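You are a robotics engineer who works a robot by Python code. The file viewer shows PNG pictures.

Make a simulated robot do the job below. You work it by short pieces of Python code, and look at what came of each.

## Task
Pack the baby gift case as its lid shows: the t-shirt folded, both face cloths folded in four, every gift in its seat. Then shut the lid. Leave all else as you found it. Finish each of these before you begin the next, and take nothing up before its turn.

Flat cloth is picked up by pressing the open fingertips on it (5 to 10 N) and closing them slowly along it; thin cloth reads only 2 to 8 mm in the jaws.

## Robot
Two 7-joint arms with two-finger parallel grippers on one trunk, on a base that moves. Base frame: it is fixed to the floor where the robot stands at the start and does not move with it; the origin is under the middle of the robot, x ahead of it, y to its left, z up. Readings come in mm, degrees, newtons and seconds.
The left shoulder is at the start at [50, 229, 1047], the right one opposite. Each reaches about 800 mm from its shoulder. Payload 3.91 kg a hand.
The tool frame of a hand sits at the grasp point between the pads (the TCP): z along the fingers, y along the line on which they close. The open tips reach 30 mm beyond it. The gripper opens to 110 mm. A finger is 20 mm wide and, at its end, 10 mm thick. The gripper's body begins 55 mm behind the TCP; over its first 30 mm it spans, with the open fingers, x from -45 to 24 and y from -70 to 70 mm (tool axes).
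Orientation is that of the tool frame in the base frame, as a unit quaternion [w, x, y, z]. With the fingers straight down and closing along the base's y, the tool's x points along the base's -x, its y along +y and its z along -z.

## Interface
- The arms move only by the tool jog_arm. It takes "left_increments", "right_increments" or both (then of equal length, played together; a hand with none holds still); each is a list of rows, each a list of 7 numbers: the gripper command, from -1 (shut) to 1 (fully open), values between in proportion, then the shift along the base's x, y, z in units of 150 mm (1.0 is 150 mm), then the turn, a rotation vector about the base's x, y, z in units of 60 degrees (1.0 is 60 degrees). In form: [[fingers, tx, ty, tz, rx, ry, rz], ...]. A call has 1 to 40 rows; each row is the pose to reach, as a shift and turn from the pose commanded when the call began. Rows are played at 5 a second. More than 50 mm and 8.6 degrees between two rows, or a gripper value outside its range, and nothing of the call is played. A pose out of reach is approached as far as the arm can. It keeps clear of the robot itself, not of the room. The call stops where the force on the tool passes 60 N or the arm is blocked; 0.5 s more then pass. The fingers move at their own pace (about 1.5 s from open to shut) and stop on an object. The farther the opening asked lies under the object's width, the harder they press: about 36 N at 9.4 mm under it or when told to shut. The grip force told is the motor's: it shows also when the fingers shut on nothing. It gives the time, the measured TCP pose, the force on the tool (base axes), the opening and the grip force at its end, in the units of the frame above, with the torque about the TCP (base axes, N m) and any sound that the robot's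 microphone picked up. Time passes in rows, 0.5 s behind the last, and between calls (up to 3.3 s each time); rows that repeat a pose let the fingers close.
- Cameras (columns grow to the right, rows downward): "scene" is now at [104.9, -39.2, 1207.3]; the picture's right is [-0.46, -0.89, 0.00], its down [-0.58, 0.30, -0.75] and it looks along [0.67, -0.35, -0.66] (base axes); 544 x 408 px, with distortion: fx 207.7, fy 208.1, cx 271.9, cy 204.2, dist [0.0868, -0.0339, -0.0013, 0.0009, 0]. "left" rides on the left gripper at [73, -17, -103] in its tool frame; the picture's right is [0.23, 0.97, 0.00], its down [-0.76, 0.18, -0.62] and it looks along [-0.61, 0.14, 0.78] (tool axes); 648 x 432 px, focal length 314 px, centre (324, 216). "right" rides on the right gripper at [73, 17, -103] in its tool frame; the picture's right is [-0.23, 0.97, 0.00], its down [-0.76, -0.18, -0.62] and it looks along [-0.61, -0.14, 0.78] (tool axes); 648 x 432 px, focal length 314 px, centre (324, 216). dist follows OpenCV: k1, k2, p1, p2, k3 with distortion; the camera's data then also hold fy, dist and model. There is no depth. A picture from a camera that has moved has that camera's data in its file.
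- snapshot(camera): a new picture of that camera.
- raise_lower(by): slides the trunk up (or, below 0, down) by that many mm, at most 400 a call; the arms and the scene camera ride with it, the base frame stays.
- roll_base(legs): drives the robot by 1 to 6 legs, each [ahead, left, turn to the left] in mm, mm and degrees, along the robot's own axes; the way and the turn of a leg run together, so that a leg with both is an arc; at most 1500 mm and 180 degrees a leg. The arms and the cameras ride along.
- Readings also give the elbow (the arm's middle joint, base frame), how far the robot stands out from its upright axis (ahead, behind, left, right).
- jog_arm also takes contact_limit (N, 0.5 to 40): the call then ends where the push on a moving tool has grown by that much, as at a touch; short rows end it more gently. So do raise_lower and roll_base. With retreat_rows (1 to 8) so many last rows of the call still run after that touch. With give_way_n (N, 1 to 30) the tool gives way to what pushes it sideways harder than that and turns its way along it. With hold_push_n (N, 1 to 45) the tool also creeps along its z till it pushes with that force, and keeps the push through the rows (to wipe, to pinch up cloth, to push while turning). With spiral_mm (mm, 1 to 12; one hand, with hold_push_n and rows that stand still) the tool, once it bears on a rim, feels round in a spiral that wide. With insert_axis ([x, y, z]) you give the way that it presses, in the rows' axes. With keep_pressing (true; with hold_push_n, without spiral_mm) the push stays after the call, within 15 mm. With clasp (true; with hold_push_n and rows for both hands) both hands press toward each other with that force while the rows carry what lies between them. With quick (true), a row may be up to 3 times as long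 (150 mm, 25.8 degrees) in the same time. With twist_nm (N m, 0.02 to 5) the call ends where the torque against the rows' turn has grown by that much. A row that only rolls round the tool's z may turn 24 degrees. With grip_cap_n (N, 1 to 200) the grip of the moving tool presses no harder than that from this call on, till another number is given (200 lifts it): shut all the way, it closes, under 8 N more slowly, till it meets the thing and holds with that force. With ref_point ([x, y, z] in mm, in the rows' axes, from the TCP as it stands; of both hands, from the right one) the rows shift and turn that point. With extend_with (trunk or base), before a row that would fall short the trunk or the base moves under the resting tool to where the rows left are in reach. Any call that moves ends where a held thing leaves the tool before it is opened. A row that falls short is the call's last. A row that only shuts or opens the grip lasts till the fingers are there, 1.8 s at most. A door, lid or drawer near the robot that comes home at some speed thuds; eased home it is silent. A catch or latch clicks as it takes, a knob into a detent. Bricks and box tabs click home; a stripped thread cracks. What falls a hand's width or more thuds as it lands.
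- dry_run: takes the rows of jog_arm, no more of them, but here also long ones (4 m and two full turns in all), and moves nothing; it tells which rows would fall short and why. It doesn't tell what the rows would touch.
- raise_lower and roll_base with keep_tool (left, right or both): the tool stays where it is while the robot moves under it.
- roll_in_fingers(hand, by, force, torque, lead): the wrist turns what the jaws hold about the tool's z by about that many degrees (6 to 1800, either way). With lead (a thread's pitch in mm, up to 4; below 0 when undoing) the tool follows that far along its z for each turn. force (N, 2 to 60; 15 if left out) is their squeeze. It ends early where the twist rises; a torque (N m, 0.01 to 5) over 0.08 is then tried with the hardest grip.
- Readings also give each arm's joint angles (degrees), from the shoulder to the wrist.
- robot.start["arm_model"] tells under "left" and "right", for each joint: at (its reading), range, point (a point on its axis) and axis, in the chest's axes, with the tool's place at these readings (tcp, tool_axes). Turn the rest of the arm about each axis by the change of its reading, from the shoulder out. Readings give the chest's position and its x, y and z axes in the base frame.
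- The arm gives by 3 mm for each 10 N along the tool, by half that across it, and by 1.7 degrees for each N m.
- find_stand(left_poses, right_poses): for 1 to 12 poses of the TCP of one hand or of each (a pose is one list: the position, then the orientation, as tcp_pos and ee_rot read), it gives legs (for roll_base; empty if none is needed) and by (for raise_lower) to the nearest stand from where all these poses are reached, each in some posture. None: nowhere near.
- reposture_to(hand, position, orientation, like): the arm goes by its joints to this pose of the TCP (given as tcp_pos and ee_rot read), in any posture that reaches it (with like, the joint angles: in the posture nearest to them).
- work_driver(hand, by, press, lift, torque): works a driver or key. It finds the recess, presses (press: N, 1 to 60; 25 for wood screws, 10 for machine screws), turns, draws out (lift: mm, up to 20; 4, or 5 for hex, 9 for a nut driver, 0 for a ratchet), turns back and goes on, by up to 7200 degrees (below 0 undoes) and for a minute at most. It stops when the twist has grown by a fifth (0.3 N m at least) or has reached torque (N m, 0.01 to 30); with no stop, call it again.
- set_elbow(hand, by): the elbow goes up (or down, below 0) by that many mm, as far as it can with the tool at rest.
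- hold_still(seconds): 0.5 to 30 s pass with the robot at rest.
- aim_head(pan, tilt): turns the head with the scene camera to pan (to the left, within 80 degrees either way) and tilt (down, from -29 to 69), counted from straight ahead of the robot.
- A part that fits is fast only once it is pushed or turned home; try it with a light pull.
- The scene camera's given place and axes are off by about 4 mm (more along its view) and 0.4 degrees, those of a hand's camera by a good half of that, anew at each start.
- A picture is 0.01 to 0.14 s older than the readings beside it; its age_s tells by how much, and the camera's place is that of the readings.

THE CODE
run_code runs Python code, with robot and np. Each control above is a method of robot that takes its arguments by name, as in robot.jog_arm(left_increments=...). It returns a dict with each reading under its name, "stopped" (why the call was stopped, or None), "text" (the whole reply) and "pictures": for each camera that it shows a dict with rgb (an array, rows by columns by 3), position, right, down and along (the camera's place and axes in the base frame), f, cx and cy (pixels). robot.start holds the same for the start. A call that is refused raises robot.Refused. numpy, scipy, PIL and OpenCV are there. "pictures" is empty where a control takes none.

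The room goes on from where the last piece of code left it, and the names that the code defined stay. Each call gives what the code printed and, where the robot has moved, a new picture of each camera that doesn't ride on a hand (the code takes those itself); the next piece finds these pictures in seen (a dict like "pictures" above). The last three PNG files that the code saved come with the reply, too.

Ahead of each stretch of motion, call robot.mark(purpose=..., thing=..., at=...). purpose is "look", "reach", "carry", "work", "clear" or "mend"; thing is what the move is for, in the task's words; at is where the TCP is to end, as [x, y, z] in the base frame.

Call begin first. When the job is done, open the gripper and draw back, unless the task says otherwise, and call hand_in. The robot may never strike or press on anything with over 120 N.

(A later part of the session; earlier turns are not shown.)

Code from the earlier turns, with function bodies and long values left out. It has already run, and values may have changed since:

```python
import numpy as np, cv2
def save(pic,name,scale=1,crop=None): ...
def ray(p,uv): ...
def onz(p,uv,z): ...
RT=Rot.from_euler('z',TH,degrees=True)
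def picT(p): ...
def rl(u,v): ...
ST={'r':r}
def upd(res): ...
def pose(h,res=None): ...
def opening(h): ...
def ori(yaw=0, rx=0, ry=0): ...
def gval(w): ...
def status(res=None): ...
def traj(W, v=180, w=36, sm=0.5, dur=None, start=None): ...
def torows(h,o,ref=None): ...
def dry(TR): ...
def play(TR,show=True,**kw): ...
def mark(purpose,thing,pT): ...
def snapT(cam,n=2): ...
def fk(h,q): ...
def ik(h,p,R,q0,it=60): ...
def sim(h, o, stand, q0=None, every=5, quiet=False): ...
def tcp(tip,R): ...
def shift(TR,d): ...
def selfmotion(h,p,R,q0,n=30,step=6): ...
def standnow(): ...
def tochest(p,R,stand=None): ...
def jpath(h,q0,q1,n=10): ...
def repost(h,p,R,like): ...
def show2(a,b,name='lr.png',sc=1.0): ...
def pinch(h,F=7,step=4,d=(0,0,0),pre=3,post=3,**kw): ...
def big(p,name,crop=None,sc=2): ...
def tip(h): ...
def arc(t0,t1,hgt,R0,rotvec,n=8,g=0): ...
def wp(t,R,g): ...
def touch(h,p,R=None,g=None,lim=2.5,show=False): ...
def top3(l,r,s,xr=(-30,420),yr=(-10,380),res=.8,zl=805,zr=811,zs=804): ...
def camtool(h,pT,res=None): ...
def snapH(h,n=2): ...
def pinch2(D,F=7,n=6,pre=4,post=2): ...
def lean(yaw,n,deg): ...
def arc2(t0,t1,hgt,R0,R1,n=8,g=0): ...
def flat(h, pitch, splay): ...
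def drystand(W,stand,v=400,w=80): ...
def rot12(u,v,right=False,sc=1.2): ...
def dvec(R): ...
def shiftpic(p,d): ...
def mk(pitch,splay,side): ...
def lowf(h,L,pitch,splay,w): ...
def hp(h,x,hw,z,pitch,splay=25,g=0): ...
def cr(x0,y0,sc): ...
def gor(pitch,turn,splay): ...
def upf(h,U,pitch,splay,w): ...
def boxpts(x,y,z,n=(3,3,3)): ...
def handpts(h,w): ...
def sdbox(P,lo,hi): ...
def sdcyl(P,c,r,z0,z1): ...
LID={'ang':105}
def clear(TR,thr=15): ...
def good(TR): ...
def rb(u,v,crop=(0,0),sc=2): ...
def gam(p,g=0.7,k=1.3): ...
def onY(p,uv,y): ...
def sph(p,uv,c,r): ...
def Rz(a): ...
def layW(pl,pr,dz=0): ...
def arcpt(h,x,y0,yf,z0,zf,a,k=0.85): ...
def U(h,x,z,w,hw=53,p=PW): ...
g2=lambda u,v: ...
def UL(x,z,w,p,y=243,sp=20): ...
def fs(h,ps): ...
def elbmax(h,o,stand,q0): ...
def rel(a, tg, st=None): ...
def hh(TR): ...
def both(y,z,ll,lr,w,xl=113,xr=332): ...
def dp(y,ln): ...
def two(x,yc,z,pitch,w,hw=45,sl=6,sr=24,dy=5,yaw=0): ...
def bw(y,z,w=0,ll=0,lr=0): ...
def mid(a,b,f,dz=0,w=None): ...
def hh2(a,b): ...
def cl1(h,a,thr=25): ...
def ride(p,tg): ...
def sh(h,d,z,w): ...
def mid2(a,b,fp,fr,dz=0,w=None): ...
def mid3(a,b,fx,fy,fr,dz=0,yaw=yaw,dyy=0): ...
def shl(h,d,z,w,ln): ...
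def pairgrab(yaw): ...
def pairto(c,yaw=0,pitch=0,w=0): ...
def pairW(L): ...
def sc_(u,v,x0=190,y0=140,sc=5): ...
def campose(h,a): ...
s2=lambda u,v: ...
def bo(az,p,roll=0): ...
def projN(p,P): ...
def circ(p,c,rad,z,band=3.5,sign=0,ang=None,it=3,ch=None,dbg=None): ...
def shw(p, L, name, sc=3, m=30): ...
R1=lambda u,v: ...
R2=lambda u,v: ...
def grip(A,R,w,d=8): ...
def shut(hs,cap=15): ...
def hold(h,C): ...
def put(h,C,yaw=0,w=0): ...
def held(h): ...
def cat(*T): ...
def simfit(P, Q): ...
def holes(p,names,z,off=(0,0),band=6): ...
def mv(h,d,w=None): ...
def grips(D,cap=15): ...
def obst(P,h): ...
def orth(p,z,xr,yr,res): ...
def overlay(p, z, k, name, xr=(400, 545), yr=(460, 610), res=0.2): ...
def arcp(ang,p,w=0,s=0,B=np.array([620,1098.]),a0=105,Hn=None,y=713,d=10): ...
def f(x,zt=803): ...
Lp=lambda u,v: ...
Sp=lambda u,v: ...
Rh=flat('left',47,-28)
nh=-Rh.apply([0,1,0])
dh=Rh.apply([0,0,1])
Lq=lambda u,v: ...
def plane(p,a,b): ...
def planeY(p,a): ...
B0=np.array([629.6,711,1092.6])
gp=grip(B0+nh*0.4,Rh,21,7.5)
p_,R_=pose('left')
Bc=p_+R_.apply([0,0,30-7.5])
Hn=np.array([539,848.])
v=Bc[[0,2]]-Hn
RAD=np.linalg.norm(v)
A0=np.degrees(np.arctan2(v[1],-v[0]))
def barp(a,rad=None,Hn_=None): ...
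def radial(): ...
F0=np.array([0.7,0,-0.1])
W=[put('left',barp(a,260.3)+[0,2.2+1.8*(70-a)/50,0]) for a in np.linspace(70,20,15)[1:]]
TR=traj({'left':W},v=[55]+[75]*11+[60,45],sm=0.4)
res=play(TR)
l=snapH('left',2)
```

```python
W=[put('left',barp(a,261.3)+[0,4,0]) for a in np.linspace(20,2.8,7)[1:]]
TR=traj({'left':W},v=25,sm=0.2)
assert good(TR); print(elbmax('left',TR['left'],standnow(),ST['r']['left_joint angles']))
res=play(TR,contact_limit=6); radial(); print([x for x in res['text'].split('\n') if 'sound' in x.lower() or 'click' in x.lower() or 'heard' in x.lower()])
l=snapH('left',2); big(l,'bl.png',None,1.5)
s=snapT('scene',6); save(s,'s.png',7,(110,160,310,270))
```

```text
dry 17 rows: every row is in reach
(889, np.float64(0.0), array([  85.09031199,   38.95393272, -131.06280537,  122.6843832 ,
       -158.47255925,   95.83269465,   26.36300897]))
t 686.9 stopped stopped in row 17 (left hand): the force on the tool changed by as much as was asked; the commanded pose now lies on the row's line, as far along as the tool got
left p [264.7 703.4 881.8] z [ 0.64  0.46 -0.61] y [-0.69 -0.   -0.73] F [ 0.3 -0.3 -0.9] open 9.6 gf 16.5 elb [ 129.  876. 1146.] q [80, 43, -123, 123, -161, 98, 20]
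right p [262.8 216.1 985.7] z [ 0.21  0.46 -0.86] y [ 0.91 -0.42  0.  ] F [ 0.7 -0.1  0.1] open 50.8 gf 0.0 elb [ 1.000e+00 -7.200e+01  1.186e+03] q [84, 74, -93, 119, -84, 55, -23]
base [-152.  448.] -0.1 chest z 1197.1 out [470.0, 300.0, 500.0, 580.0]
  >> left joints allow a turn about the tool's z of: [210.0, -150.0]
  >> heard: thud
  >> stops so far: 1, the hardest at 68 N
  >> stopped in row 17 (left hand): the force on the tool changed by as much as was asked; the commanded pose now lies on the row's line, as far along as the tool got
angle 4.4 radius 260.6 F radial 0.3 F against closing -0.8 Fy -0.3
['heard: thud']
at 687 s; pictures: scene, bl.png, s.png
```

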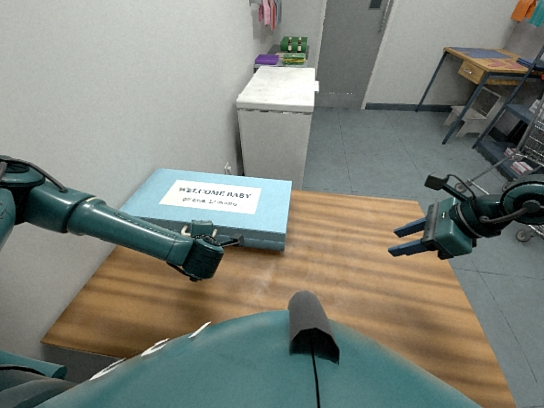

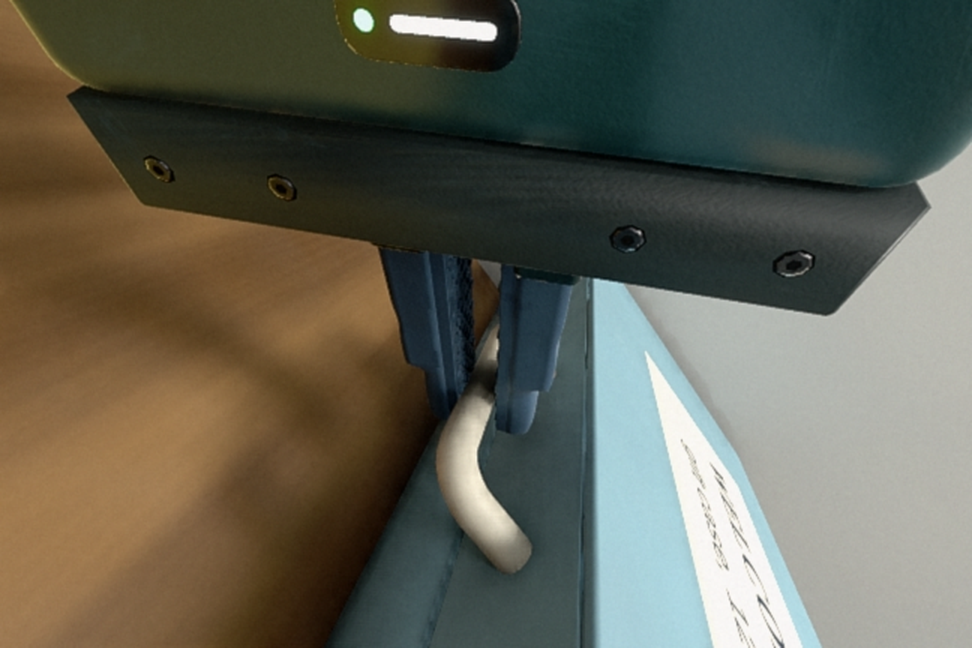

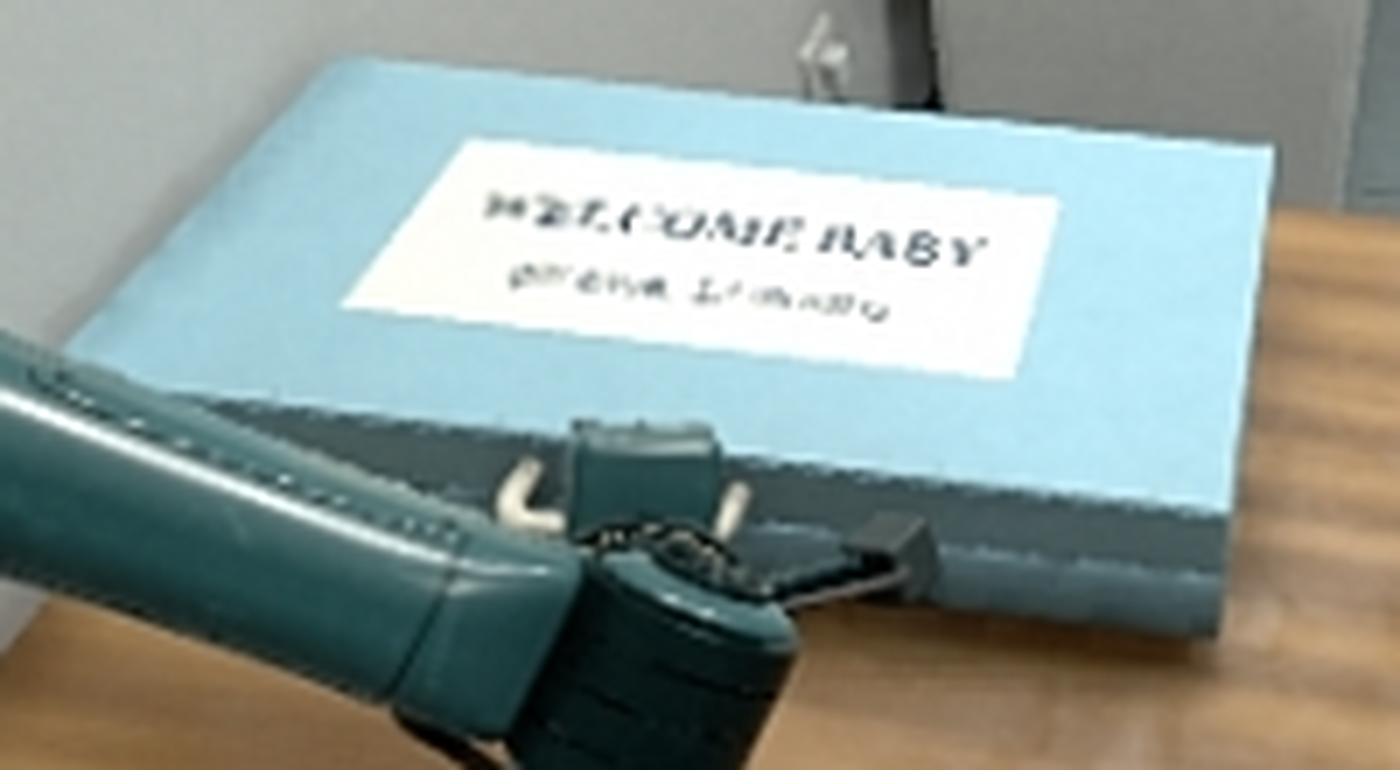

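```python
p_,R_=pose('left'); dn=np.array([0,0,-1.3])
T0={'left':[(p_+dn,R_,0),(p_+dn,R_,0),(p_+dn,R_,0)]}
res=play(T0); radial()
mark('clear','lid',[190,640,1010])
p_,R_=pose('left')
T0={'left':[(p_,R_,18)]*3}
st_=(p_,R_,18)
T1=traj({'left':[(p_-dh*32,R_,19),wp([225,655,935],flat('left',38,-24),34),wp([200,630,975],flat('left',28,-20),50)]},v=[60,110,110],sm=0.4,start={'left':st_})
TR=cat(T0,T1); assert good(TR); hh(TR); print(elbmax('left',TR['left'],standnow(),ST['r']['left_joint angles']))
res=play(TR)
l=snapH('left',3); r=snapH('right',3); show2(l,r)
s=snapT('scene',6); save(s,'s.png',7,(110,160,310,270))
```

```text
t 687.6 stopped None
left p [264.4 703.1 880.9] z [ 0.64  0.46 -0.61] y [-0.69 -0.   -0.73] F [0.9 0.4 1.9] open 9.6 gf 16.1 elb [ 129.  876. 1146.] q [80, 43, -124, 123, -161, 98, 20]
right p [262.8 216.1 985.8] z [ 0.21  0.46 -0.86] y [ 0.91 -0.42 -0.  ] F [ 0.5 -0.1  0. ] open 50.8 gf 0.1 elb [ 1.000e+00 -7.200e+01  1.186e+03] q [84, 74, -93, 119, -84, 55, -23]
base [-152.  448.] -0.1 chest z 1197.2 out [460.0, 300.0, 500.0, 580.0]
  >> left joints allow a turn about the tool's z of: [210.0, -150.0]
  >> stops so far: 1, the hardest at 68 N
angle 4.2 radius 260.8 F radial -0.0 F against closing 2.0 Fy 0.4
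dry 14 rows: every row is in reach
hand-hand 234
(879, np.float64(0.4), array([  84.39984149,   37.62423608,  -94.86228742,  140.39366233,
       -121.84563249,  114.        ,   13.70938315]))
t 692.1 stopped None
left p [186.7 620.3 999. ] z [ 0.44  0.35 -0.83] y [-0.88  0.01 -0.47] F [0.3 0.3 0. ] open 51.1 gf 0.1 elb [ 158.  837. 1241.] q [101, 34, -110, 140, -115, 102, 20]
right p [262.8 216.1 985.8] z [ 0.21  0.46 -0.86] y [ 0.91 -0.42  0.  ] F [ 0.6 -0.4 -0.1] open 50.8 gf 0.0 elb [ 1.000e+00 -7.200e+01  1.186e+03] q [84, 74, -93, 119, -84, 55, -23]
base [-152.  448.] -0.1 chest z 1197.0 out [470.0, 300.0, 460.0, 580.0]
  >> left joints allow a turn about the tool's z of: [200.0, -160.0]
  >> stops so far: 1, the hardest at 68 N
at 692 s; pictures: scene, lr.png, s.png
```

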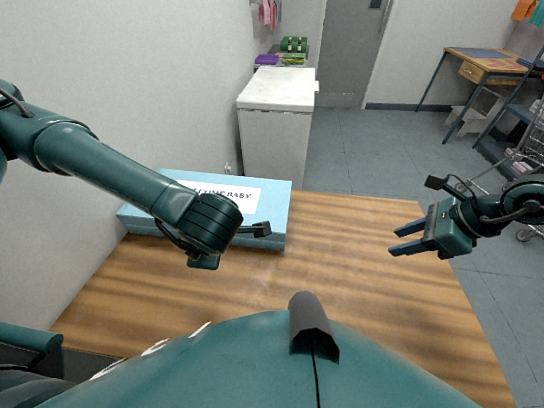

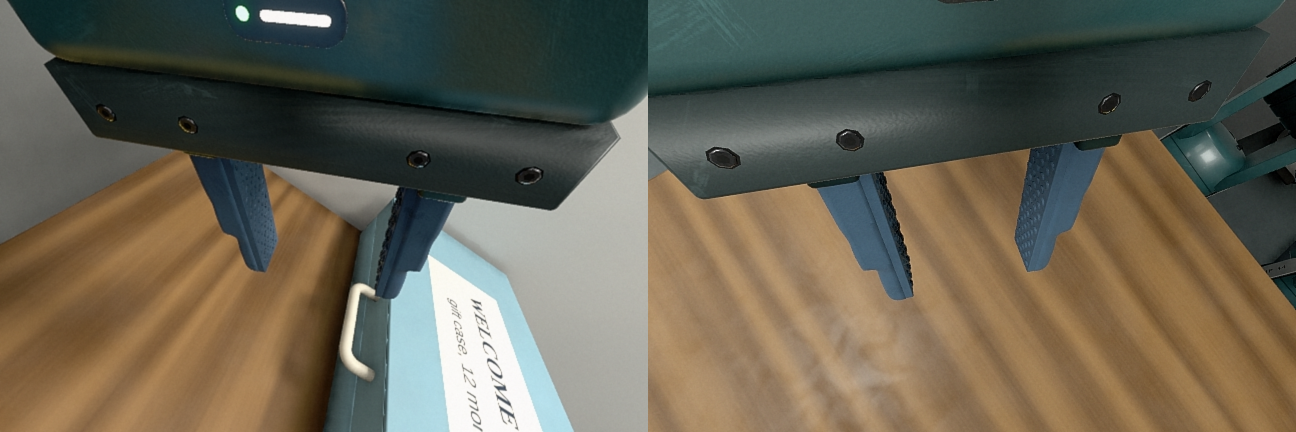

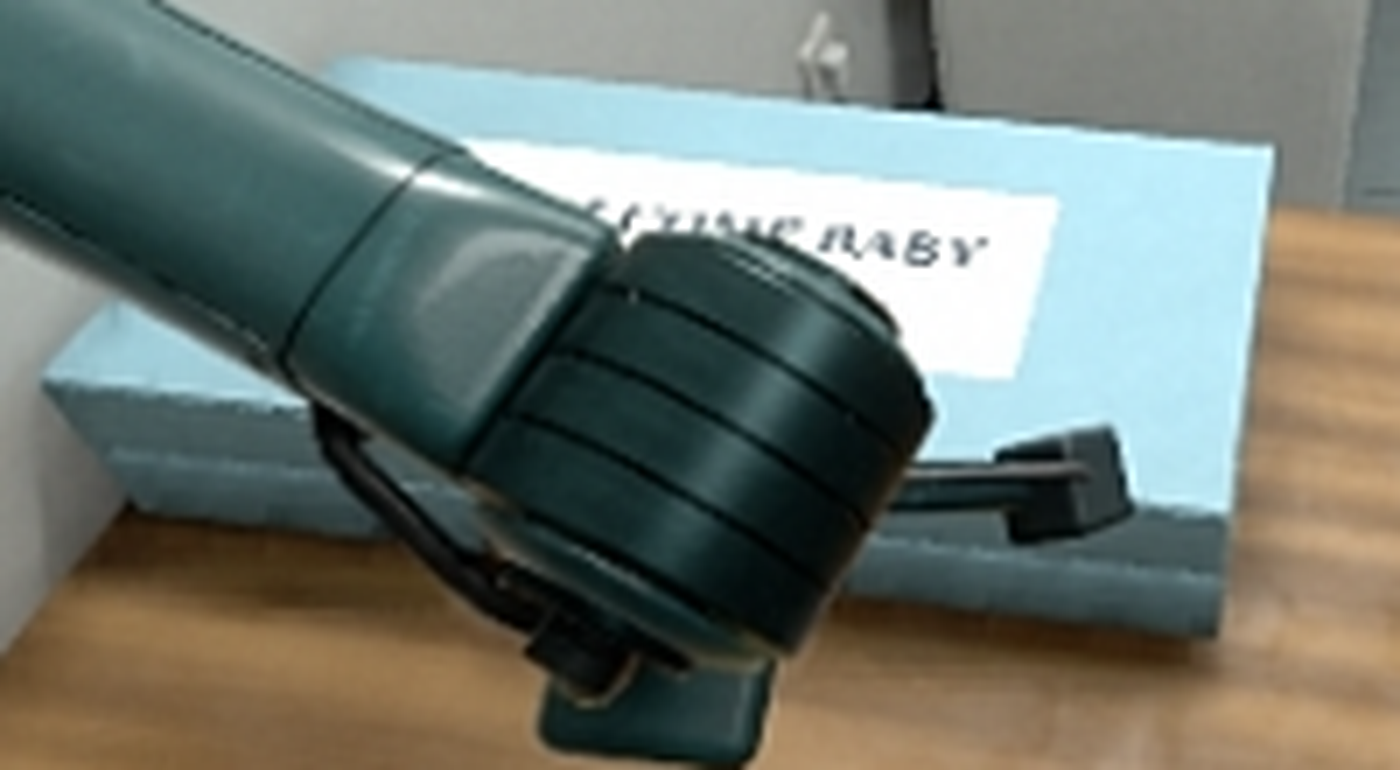

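```python
Sq=lambda u,v: np.array(sc_(u,v,110,160,7))
def onX(p,uv,x): v=ray(p,uv); o=np.array(p['position']); return o+v*(x-o[0])/v[0]
print('front bottom',onz(s,Sq(1218,637),803).round())
for nm,uv,x in (('front top',Sq(1232,515),302),('seam',Sq(1225,577),302),('back top',Sq(1275,145),535),('front top left',Sq(42,380),305),('seam left',Sq(95,452),305)): print(nm,onX(s,uv,x).round())
big(l,'bl.png',(290,200,480,432),4)
```

```text
front bottom [307. 475. 803.]
front top [302. 473. 897.]
seam [302. 474. 855.]
back top [535. 473. 895.]
front top left [305. 964. 896.]
seam left [305. 966. 849.]
at 692 s; pictures: bl.png
```

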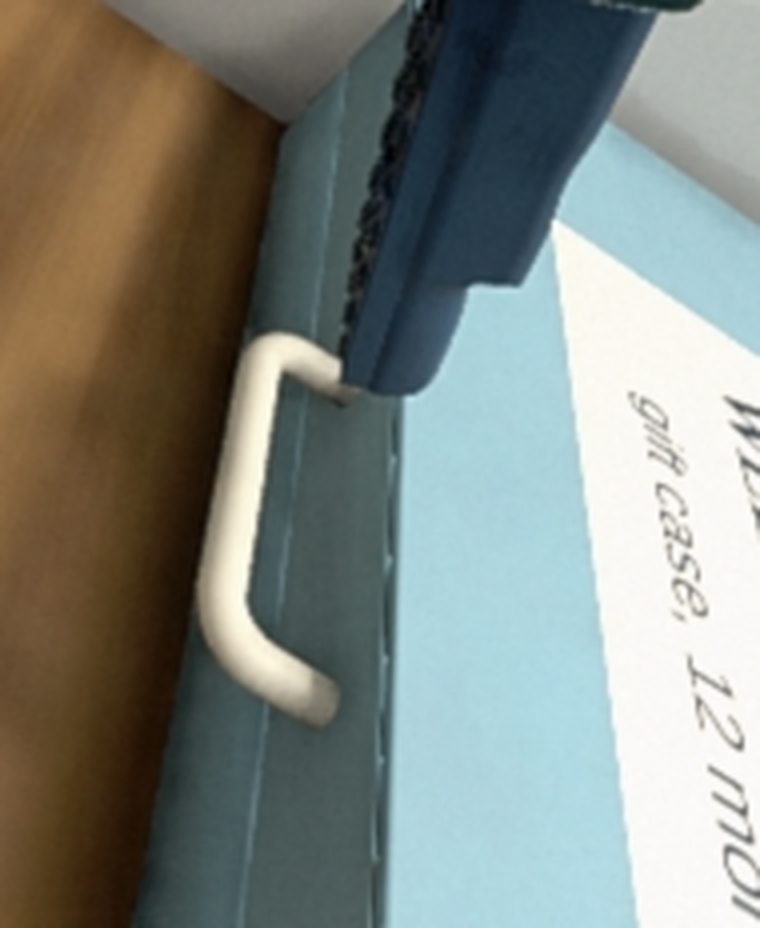

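Request:
hand_in()

```text
Handed in.
```

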